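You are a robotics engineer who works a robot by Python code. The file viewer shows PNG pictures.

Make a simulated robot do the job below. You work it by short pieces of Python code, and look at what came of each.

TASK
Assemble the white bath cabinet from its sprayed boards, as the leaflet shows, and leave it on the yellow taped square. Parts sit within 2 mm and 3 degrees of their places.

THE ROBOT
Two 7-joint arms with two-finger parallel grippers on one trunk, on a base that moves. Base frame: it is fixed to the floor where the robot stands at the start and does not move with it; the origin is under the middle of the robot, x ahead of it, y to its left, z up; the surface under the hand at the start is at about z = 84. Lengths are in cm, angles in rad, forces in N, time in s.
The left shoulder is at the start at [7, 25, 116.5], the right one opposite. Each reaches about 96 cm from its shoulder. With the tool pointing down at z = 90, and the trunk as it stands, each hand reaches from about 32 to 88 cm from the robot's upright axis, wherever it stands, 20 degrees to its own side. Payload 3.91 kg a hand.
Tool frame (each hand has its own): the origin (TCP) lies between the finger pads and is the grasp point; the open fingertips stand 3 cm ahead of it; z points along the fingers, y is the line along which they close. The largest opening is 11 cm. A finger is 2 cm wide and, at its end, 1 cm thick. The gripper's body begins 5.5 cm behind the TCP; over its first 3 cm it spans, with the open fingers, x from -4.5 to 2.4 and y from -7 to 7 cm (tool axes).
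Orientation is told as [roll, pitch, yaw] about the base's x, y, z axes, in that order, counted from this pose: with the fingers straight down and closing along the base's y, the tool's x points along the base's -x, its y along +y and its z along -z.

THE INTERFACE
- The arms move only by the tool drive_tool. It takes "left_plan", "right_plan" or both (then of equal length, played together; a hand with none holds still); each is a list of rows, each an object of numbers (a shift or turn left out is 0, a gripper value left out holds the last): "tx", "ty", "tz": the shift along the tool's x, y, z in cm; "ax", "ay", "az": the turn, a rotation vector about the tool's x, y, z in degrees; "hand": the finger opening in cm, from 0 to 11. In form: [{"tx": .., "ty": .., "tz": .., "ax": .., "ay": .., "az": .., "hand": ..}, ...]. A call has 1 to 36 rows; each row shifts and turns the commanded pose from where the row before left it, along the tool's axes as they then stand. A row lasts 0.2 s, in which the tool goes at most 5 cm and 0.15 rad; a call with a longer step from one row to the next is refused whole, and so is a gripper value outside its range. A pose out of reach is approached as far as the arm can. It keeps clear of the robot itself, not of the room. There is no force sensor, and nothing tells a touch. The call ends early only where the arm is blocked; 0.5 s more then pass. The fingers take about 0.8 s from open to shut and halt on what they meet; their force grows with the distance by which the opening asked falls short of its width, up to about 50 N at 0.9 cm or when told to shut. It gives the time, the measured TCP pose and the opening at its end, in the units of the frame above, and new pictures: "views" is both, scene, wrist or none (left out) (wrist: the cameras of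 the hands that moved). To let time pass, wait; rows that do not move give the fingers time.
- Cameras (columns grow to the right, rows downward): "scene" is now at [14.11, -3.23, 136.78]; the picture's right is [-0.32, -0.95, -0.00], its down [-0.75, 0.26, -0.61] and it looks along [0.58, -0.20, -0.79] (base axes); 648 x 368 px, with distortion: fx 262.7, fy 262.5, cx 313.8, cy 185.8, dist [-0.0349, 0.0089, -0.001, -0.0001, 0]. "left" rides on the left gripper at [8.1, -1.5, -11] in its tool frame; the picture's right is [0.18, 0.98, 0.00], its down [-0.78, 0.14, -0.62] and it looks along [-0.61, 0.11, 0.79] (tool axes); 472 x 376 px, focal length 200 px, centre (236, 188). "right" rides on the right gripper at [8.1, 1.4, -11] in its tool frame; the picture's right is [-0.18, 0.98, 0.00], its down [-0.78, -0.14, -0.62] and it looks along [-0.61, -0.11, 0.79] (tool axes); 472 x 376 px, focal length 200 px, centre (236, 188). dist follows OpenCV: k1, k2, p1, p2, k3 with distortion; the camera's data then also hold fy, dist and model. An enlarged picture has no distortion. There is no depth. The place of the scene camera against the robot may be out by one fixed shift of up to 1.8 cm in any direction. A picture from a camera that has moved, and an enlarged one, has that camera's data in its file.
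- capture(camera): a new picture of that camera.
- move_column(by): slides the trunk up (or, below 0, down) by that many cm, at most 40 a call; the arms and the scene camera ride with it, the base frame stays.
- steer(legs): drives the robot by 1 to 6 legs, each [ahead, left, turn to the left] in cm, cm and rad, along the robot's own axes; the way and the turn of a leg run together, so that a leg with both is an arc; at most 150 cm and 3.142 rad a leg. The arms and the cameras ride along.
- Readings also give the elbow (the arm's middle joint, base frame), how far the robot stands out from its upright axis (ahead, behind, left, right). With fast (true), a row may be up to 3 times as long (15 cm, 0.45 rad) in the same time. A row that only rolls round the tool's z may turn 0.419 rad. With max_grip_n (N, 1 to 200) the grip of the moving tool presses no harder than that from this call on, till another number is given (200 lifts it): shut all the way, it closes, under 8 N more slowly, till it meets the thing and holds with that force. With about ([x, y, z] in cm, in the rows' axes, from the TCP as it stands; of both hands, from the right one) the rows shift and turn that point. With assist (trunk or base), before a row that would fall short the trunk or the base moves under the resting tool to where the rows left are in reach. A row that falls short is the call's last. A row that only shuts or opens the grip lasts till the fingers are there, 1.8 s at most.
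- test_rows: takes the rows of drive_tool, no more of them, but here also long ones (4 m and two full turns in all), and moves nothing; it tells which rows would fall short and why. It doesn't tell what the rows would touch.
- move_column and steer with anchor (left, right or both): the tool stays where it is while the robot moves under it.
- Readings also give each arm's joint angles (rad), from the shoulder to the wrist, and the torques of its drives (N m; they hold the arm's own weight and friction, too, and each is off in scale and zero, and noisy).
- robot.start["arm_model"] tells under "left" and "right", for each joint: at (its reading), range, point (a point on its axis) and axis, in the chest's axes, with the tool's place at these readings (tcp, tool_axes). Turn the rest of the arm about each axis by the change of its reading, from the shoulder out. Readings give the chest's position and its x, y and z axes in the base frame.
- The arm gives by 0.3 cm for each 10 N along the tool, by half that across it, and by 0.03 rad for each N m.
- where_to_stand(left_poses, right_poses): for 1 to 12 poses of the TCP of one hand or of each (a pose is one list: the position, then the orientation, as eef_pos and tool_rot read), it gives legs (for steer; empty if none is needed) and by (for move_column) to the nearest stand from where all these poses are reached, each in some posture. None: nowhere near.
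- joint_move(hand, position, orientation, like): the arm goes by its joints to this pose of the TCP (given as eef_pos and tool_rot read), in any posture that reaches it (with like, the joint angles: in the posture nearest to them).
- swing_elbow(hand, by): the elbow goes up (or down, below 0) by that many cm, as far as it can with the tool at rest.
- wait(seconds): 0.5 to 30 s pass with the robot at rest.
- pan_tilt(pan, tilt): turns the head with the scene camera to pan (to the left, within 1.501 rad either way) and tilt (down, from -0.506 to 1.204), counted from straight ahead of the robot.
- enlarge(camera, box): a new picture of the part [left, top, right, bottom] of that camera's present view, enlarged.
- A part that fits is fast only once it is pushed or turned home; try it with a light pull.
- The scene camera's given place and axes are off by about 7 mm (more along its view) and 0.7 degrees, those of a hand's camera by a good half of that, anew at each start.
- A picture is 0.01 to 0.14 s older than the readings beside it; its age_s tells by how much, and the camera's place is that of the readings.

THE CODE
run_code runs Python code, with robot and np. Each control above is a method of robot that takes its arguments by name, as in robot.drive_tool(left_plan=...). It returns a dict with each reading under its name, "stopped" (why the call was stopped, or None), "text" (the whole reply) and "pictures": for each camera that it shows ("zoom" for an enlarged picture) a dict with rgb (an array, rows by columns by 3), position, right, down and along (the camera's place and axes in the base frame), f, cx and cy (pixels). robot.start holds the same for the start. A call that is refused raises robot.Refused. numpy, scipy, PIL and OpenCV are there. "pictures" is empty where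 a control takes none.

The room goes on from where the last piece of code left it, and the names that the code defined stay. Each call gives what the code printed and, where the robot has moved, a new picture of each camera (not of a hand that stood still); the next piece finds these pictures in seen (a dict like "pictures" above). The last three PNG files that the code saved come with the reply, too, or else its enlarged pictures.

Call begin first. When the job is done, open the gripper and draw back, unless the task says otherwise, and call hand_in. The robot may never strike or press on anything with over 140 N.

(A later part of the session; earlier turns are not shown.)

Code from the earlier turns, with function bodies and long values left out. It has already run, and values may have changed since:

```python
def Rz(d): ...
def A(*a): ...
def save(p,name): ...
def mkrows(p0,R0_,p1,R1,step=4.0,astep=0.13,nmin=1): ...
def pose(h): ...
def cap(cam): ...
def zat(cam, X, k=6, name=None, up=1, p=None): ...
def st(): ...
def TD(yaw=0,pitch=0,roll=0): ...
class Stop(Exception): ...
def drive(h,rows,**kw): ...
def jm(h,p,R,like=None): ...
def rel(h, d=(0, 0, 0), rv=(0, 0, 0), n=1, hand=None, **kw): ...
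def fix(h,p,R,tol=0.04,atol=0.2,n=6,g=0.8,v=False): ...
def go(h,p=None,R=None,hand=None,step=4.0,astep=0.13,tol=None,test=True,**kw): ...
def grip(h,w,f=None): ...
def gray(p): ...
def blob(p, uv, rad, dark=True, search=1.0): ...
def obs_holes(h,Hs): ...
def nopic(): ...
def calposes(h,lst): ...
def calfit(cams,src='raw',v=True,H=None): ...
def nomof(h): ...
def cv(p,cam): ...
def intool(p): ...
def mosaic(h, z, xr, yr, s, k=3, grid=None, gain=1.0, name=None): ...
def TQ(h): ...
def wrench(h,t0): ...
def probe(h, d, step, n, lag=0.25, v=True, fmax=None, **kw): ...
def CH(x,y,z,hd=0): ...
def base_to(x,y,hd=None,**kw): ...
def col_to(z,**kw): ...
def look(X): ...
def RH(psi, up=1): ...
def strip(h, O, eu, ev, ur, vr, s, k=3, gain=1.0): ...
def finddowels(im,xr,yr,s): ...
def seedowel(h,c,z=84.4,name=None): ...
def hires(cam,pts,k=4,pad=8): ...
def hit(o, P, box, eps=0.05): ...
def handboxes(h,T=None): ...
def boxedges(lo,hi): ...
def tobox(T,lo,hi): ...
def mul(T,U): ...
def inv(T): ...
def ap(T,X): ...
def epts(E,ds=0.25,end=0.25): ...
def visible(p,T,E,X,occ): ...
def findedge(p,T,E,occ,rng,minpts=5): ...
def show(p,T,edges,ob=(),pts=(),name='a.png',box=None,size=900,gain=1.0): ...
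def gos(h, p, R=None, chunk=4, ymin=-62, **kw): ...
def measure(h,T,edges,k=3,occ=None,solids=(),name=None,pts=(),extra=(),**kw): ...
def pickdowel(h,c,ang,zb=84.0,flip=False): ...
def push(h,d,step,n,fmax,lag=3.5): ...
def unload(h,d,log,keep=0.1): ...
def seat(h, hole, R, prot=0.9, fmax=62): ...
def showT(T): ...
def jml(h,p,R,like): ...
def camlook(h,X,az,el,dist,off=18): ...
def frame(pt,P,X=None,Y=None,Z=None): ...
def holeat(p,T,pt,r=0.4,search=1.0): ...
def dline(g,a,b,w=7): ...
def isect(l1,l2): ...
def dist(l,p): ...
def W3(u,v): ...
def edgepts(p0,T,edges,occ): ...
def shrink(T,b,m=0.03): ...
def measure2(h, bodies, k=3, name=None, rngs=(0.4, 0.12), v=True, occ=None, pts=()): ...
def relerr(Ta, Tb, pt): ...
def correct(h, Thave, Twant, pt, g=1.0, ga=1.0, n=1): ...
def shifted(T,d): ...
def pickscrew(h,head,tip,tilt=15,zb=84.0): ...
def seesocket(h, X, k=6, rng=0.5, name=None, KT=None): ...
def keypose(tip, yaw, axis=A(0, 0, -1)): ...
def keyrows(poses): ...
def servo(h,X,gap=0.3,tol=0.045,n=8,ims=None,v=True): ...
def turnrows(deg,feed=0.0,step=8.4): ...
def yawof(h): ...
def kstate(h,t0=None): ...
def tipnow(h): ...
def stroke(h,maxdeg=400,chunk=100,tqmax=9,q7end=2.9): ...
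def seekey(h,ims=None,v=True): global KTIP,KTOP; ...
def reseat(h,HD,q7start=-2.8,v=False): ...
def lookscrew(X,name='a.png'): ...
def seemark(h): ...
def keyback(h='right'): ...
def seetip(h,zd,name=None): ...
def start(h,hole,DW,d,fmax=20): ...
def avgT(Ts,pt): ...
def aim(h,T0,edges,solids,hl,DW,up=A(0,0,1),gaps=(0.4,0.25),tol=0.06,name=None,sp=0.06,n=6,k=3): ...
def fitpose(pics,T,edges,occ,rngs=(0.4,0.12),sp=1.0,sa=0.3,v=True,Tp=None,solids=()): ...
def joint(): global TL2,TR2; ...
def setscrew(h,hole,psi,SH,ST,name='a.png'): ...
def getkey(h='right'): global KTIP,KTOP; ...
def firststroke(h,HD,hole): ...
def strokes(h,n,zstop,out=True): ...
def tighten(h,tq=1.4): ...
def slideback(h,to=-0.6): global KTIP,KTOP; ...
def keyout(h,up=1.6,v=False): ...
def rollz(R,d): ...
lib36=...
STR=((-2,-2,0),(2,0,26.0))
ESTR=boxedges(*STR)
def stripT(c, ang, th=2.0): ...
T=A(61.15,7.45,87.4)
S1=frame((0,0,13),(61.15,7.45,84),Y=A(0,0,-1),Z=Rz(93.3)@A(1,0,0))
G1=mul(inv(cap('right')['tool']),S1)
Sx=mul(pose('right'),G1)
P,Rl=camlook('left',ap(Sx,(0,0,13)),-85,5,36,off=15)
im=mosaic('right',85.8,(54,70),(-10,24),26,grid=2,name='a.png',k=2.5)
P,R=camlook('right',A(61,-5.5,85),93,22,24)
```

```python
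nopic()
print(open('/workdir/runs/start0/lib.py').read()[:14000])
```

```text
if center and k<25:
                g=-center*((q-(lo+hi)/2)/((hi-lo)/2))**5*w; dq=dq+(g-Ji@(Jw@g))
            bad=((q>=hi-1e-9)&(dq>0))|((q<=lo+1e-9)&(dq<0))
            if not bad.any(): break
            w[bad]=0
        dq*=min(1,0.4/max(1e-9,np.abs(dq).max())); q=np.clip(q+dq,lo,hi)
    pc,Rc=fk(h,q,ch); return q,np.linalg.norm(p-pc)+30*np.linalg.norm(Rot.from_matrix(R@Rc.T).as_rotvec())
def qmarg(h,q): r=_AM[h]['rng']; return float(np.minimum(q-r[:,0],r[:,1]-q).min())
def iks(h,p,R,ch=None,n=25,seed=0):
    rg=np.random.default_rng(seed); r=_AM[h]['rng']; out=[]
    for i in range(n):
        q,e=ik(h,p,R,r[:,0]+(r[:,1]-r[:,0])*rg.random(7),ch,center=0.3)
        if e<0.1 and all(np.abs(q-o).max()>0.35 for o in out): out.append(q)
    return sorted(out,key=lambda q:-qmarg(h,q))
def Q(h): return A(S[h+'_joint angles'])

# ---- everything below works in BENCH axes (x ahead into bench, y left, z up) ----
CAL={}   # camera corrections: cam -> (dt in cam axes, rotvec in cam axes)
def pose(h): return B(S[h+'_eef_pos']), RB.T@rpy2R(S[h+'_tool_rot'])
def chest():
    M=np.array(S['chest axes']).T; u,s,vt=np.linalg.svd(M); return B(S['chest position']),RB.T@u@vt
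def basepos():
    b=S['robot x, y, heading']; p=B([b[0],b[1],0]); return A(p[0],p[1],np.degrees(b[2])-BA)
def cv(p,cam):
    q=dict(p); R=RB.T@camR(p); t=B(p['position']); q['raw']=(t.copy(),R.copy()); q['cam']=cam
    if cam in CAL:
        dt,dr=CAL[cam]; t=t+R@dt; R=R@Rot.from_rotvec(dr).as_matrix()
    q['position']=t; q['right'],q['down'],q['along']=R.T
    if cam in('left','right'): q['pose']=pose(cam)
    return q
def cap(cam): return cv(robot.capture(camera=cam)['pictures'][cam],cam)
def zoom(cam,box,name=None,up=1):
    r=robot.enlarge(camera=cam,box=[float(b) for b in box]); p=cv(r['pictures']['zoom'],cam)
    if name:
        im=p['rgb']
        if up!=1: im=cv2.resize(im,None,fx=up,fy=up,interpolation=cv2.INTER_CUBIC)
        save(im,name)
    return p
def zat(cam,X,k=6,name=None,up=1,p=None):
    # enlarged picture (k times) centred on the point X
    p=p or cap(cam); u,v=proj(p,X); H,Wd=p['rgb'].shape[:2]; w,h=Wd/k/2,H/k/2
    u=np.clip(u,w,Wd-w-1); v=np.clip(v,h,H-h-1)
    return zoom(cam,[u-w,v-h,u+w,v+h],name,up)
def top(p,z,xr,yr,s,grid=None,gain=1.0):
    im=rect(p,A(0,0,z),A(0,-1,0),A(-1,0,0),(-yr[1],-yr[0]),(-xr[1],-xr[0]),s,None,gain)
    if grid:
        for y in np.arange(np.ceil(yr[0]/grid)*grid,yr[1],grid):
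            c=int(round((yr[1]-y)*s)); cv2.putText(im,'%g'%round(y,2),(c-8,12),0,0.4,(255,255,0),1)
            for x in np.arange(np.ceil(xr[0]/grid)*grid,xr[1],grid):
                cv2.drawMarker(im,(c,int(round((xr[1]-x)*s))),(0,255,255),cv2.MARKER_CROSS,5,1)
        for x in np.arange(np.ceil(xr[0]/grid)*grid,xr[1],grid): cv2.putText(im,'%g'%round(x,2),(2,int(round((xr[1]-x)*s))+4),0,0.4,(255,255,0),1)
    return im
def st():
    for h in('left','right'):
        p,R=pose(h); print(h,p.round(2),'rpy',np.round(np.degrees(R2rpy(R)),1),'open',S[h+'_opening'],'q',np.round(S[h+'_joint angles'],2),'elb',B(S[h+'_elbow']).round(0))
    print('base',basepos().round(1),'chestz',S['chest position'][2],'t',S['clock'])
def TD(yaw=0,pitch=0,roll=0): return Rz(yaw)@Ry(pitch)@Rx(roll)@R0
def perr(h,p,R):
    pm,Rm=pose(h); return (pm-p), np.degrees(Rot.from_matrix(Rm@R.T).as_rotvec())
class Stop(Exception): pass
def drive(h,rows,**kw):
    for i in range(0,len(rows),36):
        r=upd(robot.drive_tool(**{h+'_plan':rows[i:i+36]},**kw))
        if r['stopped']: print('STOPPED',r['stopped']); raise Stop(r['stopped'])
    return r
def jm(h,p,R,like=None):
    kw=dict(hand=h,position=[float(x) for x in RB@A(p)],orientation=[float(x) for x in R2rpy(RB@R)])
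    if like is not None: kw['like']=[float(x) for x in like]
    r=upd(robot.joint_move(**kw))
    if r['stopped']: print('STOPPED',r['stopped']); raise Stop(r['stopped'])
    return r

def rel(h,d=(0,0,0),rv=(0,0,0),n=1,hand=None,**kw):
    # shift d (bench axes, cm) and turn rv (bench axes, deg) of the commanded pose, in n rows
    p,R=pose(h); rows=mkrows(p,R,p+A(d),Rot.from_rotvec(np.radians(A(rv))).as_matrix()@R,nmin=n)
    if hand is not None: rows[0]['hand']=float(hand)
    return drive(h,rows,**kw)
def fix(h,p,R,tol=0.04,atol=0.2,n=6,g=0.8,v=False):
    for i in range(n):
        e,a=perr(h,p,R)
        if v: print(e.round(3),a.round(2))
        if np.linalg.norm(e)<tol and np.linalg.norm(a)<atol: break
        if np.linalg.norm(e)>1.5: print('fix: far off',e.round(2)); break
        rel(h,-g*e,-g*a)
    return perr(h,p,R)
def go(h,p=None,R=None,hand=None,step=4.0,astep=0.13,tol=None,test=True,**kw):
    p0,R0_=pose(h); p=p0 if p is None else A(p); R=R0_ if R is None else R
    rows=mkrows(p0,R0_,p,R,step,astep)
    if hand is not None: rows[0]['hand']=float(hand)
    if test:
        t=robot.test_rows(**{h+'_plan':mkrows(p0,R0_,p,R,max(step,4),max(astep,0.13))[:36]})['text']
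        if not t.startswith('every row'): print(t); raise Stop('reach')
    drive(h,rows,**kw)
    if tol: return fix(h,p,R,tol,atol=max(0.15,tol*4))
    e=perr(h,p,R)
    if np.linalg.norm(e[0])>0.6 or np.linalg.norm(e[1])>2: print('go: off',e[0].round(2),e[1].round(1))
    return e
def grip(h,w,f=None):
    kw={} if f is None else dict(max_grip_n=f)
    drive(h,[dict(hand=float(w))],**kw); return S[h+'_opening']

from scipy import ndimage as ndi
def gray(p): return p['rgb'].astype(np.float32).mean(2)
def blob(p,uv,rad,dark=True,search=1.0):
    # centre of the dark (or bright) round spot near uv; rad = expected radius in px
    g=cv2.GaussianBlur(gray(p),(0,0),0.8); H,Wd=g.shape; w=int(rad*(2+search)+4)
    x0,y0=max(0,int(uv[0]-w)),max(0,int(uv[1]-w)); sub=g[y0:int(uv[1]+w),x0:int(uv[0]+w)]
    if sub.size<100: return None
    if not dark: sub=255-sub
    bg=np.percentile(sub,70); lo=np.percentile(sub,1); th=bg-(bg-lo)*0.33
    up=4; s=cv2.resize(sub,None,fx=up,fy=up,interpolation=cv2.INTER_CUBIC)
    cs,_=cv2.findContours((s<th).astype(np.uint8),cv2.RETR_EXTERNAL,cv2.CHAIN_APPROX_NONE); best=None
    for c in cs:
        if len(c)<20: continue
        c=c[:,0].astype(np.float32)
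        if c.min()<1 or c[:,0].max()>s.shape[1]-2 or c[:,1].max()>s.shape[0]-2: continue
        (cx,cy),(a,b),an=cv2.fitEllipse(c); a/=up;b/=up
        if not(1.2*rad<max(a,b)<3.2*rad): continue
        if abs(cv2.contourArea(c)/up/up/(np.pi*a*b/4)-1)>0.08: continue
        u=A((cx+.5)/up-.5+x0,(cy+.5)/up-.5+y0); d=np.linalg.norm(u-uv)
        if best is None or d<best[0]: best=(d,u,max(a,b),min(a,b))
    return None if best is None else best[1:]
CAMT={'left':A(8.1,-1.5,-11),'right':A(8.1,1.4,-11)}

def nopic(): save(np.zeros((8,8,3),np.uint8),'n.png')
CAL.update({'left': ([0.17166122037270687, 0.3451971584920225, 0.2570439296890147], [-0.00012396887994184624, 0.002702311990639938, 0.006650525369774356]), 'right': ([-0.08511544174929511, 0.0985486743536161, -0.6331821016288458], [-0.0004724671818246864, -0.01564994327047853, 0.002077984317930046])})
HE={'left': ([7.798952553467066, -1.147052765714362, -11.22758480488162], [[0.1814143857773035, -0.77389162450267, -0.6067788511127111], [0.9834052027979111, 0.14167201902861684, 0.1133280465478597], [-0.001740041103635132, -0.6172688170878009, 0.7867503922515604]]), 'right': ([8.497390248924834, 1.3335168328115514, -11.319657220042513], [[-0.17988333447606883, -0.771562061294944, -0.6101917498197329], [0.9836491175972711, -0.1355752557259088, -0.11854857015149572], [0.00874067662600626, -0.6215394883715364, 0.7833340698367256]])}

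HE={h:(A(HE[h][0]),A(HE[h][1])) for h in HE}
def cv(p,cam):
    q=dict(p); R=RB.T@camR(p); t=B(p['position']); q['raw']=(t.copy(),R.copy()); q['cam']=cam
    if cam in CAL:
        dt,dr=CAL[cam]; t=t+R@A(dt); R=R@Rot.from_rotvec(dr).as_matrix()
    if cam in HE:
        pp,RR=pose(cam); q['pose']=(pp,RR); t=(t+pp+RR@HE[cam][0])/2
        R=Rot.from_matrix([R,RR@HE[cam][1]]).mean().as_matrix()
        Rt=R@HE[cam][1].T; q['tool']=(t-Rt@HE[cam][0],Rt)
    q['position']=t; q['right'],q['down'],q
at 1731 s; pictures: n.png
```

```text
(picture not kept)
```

```python
nopic()
src=open('/workdir/runs/start0/lib.py').read()
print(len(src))
i=src.find("q['position']=t; q['right'],q['down'],q",src.find("HE={h:(A"))
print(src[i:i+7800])
```

```text
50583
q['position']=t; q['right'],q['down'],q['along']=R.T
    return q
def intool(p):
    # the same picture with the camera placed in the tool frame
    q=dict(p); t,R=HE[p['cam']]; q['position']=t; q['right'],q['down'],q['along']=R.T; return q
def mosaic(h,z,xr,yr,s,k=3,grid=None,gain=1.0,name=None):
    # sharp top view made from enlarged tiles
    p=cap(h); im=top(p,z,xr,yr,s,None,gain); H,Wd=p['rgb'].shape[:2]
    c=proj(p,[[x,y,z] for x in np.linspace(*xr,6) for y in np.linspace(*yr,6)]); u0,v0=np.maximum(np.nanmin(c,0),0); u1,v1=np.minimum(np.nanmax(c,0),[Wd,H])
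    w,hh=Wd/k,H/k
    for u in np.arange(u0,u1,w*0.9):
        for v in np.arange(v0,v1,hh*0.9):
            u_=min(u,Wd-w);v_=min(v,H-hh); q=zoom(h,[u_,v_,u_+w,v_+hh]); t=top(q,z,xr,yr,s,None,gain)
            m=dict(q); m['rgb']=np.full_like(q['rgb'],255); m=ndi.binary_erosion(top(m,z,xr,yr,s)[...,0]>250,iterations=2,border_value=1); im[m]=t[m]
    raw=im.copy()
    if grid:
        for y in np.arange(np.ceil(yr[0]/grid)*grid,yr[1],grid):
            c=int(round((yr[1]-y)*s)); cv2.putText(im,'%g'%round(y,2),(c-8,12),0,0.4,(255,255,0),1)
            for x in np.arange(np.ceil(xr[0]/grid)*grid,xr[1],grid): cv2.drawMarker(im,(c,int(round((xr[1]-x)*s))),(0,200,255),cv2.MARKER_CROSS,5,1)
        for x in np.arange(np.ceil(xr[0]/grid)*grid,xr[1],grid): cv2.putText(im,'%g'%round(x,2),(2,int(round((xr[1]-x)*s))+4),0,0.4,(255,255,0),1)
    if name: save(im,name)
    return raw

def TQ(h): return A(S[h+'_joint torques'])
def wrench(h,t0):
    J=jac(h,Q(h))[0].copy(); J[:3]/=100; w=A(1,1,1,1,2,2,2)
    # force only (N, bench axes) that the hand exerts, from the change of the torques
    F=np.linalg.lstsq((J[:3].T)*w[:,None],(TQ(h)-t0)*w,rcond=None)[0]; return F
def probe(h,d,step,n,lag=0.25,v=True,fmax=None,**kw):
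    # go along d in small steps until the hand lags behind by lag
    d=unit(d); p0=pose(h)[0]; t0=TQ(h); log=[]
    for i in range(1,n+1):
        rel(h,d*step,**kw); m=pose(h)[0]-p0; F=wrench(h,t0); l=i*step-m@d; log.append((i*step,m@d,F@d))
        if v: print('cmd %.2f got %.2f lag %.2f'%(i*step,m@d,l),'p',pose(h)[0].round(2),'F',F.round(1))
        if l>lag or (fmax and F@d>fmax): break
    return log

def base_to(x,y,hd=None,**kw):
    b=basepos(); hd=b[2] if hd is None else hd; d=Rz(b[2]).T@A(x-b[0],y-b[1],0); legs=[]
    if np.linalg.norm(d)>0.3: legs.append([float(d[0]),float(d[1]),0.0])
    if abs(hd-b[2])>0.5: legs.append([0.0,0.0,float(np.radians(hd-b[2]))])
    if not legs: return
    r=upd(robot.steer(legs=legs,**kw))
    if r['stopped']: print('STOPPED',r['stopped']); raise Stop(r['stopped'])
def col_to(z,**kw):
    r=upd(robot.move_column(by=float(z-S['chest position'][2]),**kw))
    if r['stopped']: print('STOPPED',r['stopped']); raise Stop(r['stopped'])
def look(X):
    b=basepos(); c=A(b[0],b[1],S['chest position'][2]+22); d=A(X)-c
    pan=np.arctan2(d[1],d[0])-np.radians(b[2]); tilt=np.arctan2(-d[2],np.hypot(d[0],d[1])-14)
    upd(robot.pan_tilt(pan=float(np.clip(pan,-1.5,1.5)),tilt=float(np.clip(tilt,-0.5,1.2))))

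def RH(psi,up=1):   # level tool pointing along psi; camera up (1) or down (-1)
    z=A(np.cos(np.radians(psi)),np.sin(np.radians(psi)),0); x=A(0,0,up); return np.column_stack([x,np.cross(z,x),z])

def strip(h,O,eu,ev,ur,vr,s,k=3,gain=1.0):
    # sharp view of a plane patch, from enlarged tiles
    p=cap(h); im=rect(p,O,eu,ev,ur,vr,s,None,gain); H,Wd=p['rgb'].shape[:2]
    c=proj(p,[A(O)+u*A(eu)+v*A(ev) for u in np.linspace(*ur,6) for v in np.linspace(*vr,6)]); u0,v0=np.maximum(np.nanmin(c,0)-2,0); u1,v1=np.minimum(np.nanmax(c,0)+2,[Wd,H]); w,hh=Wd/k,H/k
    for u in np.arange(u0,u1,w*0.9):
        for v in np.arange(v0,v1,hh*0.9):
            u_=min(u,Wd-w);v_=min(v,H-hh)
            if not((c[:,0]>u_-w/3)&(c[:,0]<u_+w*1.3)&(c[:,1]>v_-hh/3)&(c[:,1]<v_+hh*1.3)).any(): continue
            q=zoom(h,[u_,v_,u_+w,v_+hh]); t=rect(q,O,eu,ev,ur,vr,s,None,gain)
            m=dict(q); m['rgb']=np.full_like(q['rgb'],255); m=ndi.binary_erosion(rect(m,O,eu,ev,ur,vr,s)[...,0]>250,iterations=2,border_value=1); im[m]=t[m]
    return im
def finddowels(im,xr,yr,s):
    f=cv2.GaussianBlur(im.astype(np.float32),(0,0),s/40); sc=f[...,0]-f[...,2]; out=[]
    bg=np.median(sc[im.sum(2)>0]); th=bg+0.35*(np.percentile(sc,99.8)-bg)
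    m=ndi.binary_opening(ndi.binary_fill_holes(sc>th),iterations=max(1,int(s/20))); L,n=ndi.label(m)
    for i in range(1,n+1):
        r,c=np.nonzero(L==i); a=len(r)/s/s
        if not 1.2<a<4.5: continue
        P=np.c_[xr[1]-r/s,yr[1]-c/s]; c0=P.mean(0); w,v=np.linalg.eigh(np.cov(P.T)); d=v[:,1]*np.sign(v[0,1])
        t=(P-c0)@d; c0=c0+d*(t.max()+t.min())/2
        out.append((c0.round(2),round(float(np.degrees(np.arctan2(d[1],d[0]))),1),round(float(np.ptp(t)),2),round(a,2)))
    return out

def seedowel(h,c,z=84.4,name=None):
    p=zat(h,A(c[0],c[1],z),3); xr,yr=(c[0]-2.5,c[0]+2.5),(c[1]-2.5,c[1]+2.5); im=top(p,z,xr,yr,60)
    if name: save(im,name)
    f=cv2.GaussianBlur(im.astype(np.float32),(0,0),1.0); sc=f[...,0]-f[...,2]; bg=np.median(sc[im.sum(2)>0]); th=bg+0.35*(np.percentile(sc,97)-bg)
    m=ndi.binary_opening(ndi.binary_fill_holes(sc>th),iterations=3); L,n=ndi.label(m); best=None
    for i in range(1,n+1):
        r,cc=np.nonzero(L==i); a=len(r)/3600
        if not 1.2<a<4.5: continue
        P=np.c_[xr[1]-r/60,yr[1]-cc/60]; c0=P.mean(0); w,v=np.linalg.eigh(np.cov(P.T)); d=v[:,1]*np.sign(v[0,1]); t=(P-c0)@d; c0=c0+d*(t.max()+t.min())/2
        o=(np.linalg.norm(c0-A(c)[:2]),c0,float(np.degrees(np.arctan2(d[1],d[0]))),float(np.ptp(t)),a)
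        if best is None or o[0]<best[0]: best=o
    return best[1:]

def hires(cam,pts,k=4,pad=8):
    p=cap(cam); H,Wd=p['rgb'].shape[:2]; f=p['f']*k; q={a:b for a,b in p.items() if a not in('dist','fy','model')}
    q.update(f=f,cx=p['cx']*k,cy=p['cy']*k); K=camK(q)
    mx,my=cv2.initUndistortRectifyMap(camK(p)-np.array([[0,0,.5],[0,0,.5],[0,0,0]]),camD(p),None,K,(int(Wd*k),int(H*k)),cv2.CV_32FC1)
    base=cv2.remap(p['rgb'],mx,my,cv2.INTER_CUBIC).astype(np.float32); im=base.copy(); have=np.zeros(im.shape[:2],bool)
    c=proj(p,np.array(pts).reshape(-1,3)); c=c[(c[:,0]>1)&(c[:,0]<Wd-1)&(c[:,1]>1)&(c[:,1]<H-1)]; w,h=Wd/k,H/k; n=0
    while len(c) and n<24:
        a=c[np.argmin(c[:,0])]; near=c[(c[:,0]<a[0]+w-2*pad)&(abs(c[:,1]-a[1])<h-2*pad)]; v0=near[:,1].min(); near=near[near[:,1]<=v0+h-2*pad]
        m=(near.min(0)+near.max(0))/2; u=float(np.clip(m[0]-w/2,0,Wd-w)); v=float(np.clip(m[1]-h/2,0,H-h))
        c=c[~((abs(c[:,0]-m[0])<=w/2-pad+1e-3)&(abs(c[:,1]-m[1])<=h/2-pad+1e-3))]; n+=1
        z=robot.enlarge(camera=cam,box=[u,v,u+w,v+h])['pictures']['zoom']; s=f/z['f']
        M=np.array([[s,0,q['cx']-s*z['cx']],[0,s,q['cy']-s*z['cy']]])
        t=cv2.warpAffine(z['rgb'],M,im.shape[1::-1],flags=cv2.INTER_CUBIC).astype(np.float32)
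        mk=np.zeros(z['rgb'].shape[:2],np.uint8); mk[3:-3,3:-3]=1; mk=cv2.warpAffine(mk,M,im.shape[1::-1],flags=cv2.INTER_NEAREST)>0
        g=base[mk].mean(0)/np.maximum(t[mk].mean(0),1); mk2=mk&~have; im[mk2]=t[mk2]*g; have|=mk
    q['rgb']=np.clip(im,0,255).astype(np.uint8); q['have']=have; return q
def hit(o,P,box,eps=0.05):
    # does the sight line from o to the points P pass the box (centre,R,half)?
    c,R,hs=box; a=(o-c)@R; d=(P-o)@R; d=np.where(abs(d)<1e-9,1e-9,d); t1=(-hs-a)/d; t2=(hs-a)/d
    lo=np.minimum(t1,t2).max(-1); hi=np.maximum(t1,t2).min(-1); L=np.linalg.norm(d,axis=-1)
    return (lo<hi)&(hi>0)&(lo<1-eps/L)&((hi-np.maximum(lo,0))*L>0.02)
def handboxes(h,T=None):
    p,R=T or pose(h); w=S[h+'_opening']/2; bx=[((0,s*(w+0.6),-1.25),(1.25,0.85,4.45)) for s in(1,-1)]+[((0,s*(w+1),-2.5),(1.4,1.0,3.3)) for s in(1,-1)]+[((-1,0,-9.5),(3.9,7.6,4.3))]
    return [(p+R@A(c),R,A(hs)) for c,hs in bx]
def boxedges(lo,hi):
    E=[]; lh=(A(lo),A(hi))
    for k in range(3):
at 1731 s; pictures: n.png
```

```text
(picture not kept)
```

```python
nopic()
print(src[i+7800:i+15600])
```

```text
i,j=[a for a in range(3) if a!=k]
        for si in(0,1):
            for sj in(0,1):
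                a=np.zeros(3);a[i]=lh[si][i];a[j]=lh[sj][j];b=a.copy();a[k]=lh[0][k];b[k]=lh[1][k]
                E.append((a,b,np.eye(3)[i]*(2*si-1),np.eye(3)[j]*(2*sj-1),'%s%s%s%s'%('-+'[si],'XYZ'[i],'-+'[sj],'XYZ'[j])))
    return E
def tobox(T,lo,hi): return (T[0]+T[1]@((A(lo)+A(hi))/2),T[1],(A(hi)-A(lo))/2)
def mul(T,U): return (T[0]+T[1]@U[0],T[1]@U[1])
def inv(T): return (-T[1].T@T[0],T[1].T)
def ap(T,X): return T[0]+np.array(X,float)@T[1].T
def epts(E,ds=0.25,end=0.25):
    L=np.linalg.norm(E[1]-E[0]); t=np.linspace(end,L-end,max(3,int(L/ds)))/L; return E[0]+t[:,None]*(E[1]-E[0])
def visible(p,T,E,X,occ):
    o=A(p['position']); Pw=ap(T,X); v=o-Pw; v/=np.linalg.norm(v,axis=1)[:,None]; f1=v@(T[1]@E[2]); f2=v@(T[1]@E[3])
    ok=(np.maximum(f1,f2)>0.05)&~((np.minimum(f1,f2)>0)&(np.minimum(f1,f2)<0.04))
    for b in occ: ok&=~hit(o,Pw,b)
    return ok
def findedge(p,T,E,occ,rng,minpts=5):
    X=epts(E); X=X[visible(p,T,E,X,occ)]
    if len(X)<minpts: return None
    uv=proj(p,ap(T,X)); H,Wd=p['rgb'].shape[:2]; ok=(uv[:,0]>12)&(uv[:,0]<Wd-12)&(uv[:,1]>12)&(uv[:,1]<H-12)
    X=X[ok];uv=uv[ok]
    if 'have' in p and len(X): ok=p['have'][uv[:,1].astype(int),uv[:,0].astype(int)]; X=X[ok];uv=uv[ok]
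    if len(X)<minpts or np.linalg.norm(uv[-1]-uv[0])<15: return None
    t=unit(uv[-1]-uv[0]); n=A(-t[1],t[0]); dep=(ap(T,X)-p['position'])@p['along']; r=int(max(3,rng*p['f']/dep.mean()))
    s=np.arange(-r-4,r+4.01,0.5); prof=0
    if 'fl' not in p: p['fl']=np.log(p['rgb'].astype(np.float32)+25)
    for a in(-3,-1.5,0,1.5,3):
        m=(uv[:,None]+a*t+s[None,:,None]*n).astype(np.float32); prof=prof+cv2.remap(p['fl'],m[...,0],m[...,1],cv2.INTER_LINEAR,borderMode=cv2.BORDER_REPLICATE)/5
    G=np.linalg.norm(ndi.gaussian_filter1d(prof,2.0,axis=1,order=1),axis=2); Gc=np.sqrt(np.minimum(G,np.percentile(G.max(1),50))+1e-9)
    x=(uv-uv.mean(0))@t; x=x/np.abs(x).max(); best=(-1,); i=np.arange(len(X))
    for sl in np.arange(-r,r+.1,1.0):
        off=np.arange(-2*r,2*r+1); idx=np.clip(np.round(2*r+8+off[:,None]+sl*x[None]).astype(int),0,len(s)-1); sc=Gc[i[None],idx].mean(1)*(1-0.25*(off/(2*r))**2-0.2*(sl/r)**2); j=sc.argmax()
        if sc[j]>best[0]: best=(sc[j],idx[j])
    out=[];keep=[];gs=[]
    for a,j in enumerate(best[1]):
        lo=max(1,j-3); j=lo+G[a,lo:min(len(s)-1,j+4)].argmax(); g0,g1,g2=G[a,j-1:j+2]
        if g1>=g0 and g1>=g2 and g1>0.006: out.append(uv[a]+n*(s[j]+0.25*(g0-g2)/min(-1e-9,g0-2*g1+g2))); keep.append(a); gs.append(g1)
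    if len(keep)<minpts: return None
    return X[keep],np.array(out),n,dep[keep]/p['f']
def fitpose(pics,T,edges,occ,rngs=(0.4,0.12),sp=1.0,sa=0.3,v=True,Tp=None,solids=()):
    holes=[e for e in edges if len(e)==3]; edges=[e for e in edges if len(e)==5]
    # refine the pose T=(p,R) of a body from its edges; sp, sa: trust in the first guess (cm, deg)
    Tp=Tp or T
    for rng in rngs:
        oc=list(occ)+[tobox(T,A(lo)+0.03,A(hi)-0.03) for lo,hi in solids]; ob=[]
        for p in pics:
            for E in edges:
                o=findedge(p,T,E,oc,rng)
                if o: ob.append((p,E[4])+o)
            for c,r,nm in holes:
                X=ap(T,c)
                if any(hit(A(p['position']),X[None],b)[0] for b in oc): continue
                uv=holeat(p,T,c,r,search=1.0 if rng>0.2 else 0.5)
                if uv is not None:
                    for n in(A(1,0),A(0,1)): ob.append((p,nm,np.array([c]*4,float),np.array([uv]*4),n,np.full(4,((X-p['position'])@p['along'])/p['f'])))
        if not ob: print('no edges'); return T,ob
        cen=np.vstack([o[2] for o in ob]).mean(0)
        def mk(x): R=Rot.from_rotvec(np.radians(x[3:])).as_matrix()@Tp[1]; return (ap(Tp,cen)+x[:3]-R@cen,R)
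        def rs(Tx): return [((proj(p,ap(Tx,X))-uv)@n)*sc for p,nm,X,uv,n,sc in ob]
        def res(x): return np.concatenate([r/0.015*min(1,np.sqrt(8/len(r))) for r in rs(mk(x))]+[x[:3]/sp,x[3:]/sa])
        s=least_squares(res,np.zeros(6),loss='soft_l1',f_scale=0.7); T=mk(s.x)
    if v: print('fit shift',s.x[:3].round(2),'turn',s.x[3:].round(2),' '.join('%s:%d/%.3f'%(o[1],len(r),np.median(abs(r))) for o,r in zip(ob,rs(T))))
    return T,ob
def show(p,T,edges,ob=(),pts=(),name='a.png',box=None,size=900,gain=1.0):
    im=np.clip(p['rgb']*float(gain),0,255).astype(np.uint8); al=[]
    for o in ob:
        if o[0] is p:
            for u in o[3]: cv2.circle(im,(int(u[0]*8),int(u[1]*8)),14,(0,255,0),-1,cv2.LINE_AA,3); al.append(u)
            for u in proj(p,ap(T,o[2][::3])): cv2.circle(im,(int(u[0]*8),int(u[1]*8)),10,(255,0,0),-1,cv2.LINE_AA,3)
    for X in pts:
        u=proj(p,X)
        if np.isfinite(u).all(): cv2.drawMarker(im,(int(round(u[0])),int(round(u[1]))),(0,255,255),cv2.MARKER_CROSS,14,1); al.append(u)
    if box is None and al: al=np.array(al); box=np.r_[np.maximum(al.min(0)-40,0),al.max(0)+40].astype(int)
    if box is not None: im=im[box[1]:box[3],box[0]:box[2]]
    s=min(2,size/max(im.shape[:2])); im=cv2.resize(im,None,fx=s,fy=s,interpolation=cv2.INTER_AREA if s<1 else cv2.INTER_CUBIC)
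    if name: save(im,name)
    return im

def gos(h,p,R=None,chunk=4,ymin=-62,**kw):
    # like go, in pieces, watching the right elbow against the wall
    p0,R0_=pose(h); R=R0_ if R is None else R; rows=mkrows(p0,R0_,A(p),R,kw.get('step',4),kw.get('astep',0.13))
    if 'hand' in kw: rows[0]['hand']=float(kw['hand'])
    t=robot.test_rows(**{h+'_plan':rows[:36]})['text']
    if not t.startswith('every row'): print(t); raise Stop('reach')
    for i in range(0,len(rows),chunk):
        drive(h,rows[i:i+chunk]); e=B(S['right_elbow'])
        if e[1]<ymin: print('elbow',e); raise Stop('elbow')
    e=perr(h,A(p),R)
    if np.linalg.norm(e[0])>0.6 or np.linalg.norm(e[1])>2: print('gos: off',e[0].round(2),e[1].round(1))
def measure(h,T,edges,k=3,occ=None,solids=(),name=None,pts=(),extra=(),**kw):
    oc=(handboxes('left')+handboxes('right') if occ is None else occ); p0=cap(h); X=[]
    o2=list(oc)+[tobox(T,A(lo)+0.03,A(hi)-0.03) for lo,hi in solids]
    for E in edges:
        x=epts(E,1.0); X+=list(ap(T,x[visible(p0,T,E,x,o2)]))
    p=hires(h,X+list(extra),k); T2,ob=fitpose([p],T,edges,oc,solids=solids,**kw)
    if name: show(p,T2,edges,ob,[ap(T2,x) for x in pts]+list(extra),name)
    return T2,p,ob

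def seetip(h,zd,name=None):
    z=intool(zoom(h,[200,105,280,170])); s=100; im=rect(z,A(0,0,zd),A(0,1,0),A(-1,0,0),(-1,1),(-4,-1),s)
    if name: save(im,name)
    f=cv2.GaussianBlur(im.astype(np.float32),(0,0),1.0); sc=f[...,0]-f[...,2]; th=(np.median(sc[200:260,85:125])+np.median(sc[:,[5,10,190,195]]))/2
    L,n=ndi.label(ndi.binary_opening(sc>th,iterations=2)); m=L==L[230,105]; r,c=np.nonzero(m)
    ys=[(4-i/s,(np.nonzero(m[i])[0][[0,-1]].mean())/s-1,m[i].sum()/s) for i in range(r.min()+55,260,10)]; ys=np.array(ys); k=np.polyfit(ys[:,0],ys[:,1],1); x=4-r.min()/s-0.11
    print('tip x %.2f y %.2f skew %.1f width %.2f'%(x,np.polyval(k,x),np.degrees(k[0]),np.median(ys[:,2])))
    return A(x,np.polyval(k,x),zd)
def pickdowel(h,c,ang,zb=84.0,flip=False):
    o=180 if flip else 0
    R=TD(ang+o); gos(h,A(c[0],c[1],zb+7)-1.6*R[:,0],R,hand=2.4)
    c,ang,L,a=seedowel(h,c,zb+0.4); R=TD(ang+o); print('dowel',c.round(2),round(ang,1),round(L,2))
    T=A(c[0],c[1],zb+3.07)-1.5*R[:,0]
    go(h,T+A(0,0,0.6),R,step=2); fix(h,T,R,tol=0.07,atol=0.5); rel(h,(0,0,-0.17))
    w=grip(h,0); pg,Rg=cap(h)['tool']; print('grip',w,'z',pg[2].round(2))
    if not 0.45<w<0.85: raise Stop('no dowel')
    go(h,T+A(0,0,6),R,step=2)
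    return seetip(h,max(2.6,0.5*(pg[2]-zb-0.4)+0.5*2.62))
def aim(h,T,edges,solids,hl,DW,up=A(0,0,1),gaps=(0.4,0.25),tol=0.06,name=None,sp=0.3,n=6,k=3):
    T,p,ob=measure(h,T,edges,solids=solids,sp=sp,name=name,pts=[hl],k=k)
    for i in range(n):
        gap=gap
at 1731 s; pictures: n.png
```

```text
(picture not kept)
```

```python
nopic()
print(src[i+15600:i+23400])
```

```text
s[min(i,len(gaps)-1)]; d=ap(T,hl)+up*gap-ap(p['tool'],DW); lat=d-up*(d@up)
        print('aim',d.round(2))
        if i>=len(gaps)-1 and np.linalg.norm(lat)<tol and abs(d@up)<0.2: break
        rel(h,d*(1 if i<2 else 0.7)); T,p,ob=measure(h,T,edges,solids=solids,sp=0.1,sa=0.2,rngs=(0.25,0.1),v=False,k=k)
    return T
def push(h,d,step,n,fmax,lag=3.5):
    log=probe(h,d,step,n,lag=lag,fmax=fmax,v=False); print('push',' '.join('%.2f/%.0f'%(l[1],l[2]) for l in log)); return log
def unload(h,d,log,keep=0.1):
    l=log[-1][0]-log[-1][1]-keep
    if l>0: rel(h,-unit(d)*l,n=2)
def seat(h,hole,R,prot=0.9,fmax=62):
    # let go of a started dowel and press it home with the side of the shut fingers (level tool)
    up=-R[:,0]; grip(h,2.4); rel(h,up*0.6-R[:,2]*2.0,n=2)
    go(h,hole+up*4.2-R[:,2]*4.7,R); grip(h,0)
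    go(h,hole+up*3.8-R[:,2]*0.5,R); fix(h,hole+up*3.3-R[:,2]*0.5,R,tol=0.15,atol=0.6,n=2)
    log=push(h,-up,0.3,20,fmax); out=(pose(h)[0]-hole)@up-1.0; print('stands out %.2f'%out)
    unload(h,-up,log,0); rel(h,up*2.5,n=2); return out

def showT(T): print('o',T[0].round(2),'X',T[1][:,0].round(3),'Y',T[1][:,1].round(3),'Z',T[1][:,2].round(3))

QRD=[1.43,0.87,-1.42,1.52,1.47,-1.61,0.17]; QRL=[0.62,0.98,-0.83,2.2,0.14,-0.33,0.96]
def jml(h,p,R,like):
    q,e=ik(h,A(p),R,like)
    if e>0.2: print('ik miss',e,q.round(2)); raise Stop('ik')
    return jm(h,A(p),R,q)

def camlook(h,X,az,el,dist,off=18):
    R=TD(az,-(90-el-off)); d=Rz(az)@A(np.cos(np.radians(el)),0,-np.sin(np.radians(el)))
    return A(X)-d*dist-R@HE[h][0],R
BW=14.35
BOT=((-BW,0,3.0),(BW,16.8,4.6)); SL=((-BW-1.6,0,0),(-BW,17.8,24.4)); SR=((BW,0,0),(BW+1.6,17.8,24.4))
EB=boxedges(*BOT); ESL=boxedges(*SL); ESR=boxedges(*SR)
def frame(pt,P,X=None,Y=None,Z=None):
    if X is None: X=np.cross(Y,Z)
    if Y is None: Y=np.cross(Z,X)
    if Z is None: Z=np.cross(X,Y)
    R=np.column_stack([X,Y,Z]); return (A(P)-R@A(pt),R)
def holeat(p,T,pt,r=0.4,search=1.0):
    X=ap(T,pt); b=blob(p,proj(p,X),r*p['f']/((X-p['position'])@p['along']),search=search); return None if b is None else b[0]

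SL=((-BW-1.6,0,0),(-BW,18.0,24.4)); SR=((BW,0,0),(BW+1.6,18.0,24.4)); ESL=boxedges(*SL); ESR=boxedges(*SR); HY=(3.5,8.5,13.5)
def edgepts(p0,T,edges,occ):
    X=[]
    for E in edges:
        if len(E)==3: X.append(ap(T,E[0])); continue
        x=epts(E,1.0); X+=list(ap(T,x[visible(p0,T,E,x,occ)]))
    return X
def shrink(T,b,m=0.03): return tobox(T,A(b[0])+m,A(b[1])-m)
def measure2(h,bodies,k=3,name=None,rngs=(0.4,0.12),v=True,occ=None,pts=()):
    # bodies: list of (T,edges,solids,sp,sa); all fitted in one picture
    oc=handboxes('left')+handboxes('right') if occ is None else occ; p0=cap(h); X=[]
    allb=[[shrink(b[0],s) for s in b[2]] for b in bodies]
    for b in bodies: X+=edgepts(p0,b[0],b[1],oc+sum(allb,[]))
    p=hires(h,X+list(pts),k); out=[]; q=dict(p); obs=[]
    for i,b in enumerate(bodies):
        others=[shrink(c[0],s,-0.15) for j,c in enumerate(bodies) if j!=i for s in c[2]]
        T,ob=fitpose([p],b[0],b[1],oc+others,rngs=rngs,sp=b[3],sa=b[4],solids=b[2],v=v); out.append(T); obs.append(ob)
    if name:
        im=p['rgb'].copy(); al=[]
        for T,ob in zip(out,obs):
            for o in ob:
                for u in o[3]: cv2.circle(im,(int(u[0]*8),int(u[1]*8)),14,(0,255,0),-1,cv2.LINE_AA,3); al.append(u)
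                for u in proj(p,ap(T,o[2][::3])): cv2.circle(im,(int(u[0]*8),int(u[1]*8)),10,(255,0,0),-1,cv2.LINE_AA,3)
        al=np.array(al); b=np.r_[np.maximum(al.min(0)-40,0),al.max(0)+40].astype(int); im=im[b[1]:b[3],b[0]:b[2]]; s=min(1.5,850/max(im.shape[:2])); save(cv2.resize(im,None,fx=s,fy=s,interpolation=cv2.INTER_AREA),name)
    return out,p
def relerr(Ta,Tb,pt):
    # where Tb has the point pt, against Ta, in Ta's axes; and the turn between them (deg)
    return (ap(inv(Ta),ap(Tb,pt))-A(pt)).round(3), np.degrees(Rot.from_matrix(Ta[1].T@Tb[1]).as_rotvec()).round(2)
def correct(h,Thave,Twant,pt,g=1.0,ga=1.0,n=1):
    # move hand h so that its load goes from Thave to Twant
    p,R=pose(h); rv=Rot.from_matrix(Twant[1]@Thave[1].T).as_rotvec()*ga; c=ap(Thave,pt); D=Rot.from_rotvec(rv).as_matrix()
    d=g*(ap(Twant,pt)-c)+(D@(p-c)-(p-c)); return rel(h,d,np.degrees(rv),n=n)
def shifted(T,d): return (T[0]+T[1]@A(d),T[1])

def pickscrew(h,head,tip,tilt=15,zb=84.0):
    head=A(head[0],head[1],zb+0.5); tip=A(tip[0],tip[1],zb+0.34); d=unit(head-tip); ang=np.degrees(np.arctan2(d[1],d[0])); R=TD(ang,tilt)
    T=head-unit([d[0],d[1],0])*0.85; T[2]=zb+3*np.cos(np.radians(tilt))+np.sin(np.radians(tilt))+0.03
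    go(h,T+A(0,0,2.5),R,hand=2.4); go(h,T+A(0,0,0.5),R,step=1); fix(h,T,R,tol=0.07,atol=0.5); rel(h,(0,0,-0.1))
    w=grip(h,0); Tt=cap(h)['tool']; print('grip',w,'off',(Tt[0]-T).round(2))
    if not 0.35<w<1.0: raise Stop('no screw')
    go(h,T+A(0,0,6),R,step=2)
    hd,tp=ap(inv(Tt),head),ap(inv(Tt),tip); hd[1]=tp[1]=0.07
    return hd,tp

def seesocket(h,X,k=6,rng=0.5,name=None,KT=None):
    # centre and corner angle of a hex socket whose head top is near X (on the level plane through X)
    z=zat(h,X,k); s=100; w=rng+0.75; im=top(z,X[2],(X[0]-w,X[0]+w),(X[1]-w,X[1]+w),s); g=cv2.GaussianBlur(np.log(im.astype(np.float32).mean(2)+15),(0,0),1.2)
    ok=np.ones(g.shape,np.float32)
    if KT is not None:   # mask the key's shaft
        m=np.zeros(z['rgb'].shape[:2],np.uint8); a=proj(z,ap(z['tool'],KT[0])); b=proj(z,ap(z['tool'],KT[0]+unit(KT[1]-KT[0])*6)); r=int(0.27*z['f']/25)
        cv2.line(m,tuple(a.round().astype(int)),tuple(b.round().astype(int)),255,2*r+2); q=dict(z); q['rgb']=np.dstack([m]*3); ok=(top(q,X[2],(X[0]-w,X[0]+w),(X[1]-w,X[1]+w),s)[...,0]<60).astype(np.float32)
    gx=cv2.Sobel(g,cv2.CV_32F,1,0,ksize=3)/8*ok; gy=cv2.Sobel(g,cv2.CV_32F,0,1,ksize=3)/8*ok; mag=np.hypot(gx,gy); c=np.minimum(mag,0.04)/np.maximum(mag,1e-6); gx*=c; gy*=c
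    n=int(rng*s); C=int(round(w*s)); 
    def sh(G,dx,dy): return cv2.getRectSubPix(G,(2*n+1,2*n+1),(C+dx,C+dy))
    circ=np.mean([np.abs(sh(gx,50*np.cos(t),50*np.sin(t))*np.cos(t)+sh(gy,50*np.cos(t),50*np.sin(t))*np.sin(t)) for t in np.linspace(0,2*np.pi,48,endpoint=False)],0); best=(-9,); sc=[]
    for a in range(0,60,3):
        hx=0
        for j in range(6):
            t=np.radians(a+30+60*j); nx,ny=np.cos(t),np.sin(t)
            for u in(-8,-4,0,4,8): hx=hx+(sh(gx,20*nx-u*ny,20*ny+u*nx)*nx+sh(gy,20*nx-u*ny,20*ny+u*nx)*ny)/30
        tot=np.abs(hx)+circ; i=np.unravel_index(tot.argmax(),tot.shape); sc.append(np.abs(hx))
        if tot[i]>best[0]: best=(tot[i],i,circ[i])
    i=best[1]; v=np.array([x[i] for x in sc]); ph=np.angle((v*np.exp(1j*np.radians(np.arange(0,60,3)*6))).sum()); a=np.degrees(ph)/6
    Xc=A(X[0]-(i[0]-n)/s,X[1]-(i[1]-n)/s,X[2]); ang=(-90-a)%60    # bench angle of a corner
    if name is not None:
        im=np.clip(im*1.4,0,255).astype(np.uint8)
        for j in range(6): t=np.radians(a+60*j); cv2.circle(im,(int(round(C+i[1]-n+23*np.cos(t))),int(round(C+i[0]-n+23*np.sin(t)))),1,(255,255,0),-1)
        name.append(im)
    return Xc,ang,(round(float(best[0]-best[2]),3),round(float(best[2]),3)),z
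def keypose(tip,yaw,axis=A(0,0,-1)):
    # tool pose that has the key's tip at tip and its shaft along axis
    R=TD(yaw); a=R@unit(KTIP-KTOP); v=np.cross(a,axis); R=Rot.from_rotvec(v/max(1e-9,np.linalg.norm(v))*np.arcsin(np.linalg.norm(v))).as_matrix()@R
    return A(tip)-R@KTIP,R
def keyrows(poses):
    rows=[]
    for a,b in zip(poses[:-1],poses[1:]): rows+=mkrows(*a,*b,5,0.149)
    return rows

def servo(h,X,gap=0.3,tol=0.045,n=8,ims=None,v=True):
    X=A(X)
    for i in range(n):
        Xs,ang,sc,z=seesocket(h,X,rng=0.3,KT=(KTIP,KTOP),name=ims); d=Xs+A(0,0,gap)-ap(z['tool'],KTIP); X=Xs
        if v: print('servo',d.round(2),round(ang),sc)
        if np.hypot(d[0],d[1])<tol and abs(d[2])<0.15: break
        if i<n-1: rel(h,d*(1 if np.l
at 1731 s; pictures: n.png
```

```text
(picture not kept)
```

```python
nopic()
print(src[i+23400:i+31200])
```

```text
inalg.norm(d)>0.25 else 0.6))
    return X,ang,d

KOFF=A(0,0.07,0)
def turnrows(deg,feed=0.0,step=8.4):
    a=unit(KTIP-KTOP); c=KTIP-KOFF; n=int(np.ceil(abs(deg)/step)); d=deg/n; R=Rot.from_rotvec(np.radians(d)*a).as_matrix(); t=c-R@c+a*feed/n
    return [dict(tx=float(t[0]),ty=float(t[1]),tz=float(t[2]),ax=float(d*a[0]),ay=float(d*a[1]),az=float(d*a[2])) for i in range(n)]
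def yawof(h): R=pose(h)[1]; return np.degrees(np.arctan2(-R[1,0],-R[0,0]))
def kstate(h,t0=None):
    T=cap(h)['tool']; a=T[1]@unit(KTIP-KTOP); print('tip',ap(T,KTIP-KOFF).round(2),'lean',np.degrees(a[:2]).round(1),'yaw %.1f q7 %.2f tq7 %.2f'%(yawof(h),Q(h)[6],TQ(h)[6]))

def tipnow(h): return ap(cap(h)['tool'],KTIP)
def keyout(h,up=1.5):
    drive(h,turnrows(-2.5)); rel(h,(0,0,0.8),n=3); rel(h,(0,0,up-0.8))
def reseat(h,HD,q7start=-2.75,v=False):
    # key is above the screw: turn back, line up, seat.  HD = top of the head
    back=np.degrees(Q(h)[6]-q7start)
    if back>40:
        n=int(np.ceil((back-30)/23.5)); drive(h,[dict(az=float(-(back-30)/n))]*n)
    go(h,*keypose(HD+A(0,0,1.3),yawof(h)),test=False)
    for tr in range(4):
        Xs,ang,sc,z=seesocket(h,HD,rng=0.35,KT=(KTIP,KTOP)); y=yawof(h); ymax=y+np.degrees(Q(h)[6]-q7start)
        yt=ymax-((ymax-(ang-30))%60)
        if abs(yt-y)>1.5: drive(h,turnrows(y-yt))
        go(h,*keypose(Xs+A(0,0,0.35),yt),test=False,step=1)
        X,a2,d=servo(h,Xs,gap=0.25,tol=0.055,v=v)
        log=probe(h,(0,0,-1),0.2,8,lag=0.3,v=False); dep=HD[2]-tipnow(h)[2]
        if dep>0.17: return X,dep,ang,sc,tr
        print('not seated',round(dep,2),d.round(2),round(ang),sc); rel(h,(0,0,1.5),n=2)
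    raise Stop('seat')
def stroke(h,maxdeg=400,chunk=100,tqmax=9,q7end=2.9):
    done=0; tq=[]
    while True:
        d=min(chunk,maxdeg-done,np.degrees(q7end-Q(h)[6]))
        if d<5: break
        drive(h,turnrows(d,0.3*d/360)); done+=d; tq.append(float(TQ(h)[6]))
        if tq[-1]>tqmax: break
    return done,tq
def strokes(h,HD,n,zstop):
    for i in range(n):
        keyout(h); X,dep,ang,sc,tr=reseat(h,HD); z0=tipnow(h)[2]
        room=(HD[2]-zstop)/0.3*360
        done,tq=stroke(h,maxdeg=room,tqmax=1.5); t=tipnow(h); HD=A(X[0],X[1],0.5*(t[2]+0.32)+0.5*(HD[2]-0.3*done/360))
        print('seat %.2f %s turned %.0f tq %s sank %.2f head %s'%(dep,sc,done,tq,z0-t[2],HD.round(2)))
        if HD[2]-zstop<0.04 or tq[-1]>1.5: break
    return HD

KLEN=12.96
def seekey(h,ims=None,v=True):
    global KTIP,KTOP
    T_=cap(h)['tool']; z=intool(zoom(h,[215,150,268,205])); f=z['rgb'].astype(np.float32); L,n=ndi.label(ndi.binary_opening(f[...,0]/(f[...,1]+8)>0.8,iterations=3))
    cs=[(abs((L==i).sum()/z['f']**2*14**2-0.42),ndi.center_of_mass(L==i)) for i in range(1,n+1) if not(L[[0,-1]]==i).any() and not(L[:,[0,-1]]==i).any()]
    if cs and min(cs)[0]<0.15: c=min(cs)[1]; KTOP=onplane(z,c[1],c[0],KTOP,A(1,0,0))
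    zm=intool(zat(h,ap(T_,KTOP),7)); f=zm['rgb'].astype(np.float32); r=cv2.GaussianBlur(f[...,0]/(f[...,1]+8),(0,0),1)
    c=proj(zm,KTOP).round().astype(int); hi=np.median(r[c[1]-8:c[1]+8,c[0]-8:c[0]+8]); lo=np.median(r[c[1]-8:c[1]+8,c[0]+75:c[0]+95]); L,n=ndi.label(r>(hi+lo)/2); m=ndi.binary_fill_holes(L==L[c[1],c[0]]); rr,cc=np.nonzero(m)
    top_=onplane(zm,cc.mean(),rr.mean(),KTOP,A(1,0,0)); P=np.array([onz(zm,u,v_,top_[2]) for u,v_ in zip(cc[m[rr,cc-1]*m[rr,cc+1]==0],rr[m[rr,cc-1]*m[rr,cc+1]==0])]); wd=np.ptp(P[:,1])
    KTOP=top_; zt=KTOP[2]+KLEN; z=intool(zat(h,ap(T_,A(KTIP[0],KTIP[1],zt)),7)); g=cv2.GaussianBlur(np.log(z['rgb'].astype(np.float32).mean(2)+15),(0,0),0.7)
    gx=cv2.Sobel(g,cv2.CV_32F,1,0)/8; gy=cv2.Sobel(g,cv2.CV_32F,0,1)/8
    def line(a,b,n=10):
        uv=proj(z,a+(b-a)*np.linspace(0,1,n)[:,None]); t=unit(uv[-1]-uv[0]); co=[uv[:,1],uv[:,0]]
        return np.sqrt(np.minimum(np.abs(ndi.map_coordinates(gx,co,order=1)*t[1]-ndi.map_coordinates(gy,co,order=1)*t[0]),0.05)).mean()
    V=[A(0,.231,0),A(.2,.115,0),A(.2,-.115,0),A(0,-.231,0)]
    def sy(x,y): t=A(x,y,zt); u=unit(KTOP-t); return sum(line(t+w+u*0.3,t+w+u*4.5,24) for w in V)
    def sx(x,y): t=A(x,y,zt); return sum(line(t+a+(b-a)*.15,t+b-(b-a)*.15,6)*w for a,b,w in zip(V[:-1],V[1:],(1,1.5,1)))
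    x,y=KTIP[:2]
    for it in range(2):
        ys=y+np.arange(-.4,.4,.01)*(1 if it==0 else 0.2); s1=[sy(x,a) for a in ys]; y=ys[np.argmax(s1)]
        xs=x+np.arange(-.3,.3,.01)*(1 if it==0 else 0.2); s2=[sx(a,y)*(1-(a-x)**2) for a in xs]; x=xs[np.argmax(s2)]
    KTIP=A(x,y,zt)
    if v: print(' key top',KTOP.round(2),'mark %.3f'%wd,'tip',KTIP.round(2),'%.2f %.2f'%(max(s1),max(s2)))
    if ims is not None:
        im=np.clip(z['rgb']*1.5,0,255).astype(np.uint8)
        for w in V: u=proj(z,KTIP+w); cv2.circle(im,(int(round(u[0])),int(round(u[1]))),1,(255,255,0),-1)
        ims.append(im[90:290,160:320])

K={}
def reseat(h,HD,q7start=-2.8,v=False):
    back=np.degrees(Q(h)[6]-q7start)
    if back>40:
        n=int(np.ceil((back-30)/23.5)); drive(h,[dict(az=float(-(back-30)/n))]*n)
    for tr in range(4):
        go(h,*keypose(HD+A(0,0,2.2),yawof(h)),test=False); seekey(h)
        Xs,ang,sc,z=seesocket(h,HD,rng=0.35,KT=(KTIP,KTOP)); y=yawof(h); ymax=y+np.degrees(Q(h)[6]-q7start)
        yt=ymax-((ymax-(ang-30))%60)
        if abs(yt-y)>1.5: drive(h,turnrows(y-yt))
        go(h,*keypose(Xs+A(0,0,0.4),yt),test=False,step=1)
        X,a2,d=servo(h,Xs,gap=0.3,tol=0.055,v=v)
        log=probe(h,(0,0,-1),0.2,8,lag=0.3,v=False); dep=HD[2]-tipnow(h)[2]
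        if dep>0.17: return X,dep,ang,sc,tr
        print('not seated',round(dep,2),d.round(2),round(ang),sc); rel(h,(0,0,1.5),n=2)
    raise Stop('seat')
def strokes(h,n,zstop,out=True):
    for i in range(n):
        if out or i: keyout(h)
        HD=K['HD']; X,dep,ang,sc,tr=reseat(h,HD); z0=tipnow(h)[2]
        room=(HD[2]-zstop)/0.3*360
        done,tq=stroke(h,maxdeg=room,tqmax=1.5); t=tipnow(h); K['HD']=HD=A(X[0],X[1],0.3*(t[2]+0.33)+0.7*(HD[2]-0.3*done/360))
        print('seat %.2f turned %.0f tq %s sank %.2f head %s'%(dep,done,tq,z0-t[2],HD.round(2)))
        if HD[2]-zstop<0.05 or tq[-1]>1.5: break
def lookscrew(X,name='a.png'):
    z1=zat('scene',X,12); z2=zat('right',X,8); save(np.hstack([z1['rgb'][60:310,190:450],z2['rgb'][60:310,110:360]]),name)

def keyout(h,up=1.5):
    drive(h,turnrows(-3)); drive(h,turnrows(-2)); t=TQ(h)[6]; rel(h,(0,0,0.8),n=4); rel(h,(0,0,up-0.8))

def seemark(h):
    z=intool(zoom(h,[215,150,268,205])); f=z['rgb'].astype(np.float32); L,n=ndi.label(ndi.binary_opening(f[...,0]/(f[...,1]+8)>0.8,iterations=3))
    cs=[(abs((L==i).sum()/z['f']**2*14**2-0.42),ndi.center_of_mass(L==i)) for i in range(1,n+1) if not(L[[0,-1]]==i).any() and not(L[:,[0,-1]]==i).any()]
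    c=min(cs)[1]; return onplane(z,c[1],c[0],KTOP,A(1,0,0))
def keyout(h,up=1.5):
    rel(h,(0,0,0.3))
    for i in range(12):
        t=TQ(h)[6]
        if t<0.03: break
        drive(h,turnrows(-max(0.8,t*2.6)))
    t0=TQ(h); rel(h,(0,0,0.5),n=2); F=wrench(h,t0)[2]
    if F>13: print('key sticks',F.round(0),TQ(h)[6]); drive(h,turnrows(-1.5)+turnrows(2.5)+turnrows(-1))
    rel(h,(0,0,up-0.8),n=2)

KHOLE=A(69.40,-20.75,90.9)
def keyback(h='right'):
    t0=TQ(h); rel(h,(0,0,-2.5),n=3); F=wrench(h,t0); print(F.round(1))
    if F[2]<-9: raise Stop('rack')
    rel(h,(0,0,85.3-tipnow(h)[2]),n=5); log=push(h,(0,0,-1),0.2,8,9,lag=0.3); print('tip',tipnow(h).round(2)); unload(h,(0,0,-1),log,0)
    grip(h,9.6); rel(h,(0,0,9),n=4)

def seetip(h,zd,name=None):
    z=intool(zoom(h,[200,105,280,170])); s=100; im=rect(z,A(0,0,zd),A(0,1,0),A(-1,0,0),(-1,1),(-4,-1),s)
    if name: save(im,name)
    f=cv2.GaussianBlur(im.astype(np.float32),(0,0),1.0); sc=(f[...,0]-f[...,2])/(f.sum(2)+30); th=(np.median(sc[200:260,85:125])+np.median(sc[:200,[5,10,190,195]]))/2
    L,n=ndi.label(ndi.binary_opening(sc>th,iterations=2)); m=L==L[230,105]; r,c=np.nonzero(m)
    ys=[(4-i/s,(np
at 1731 s; pictures: n.png
```

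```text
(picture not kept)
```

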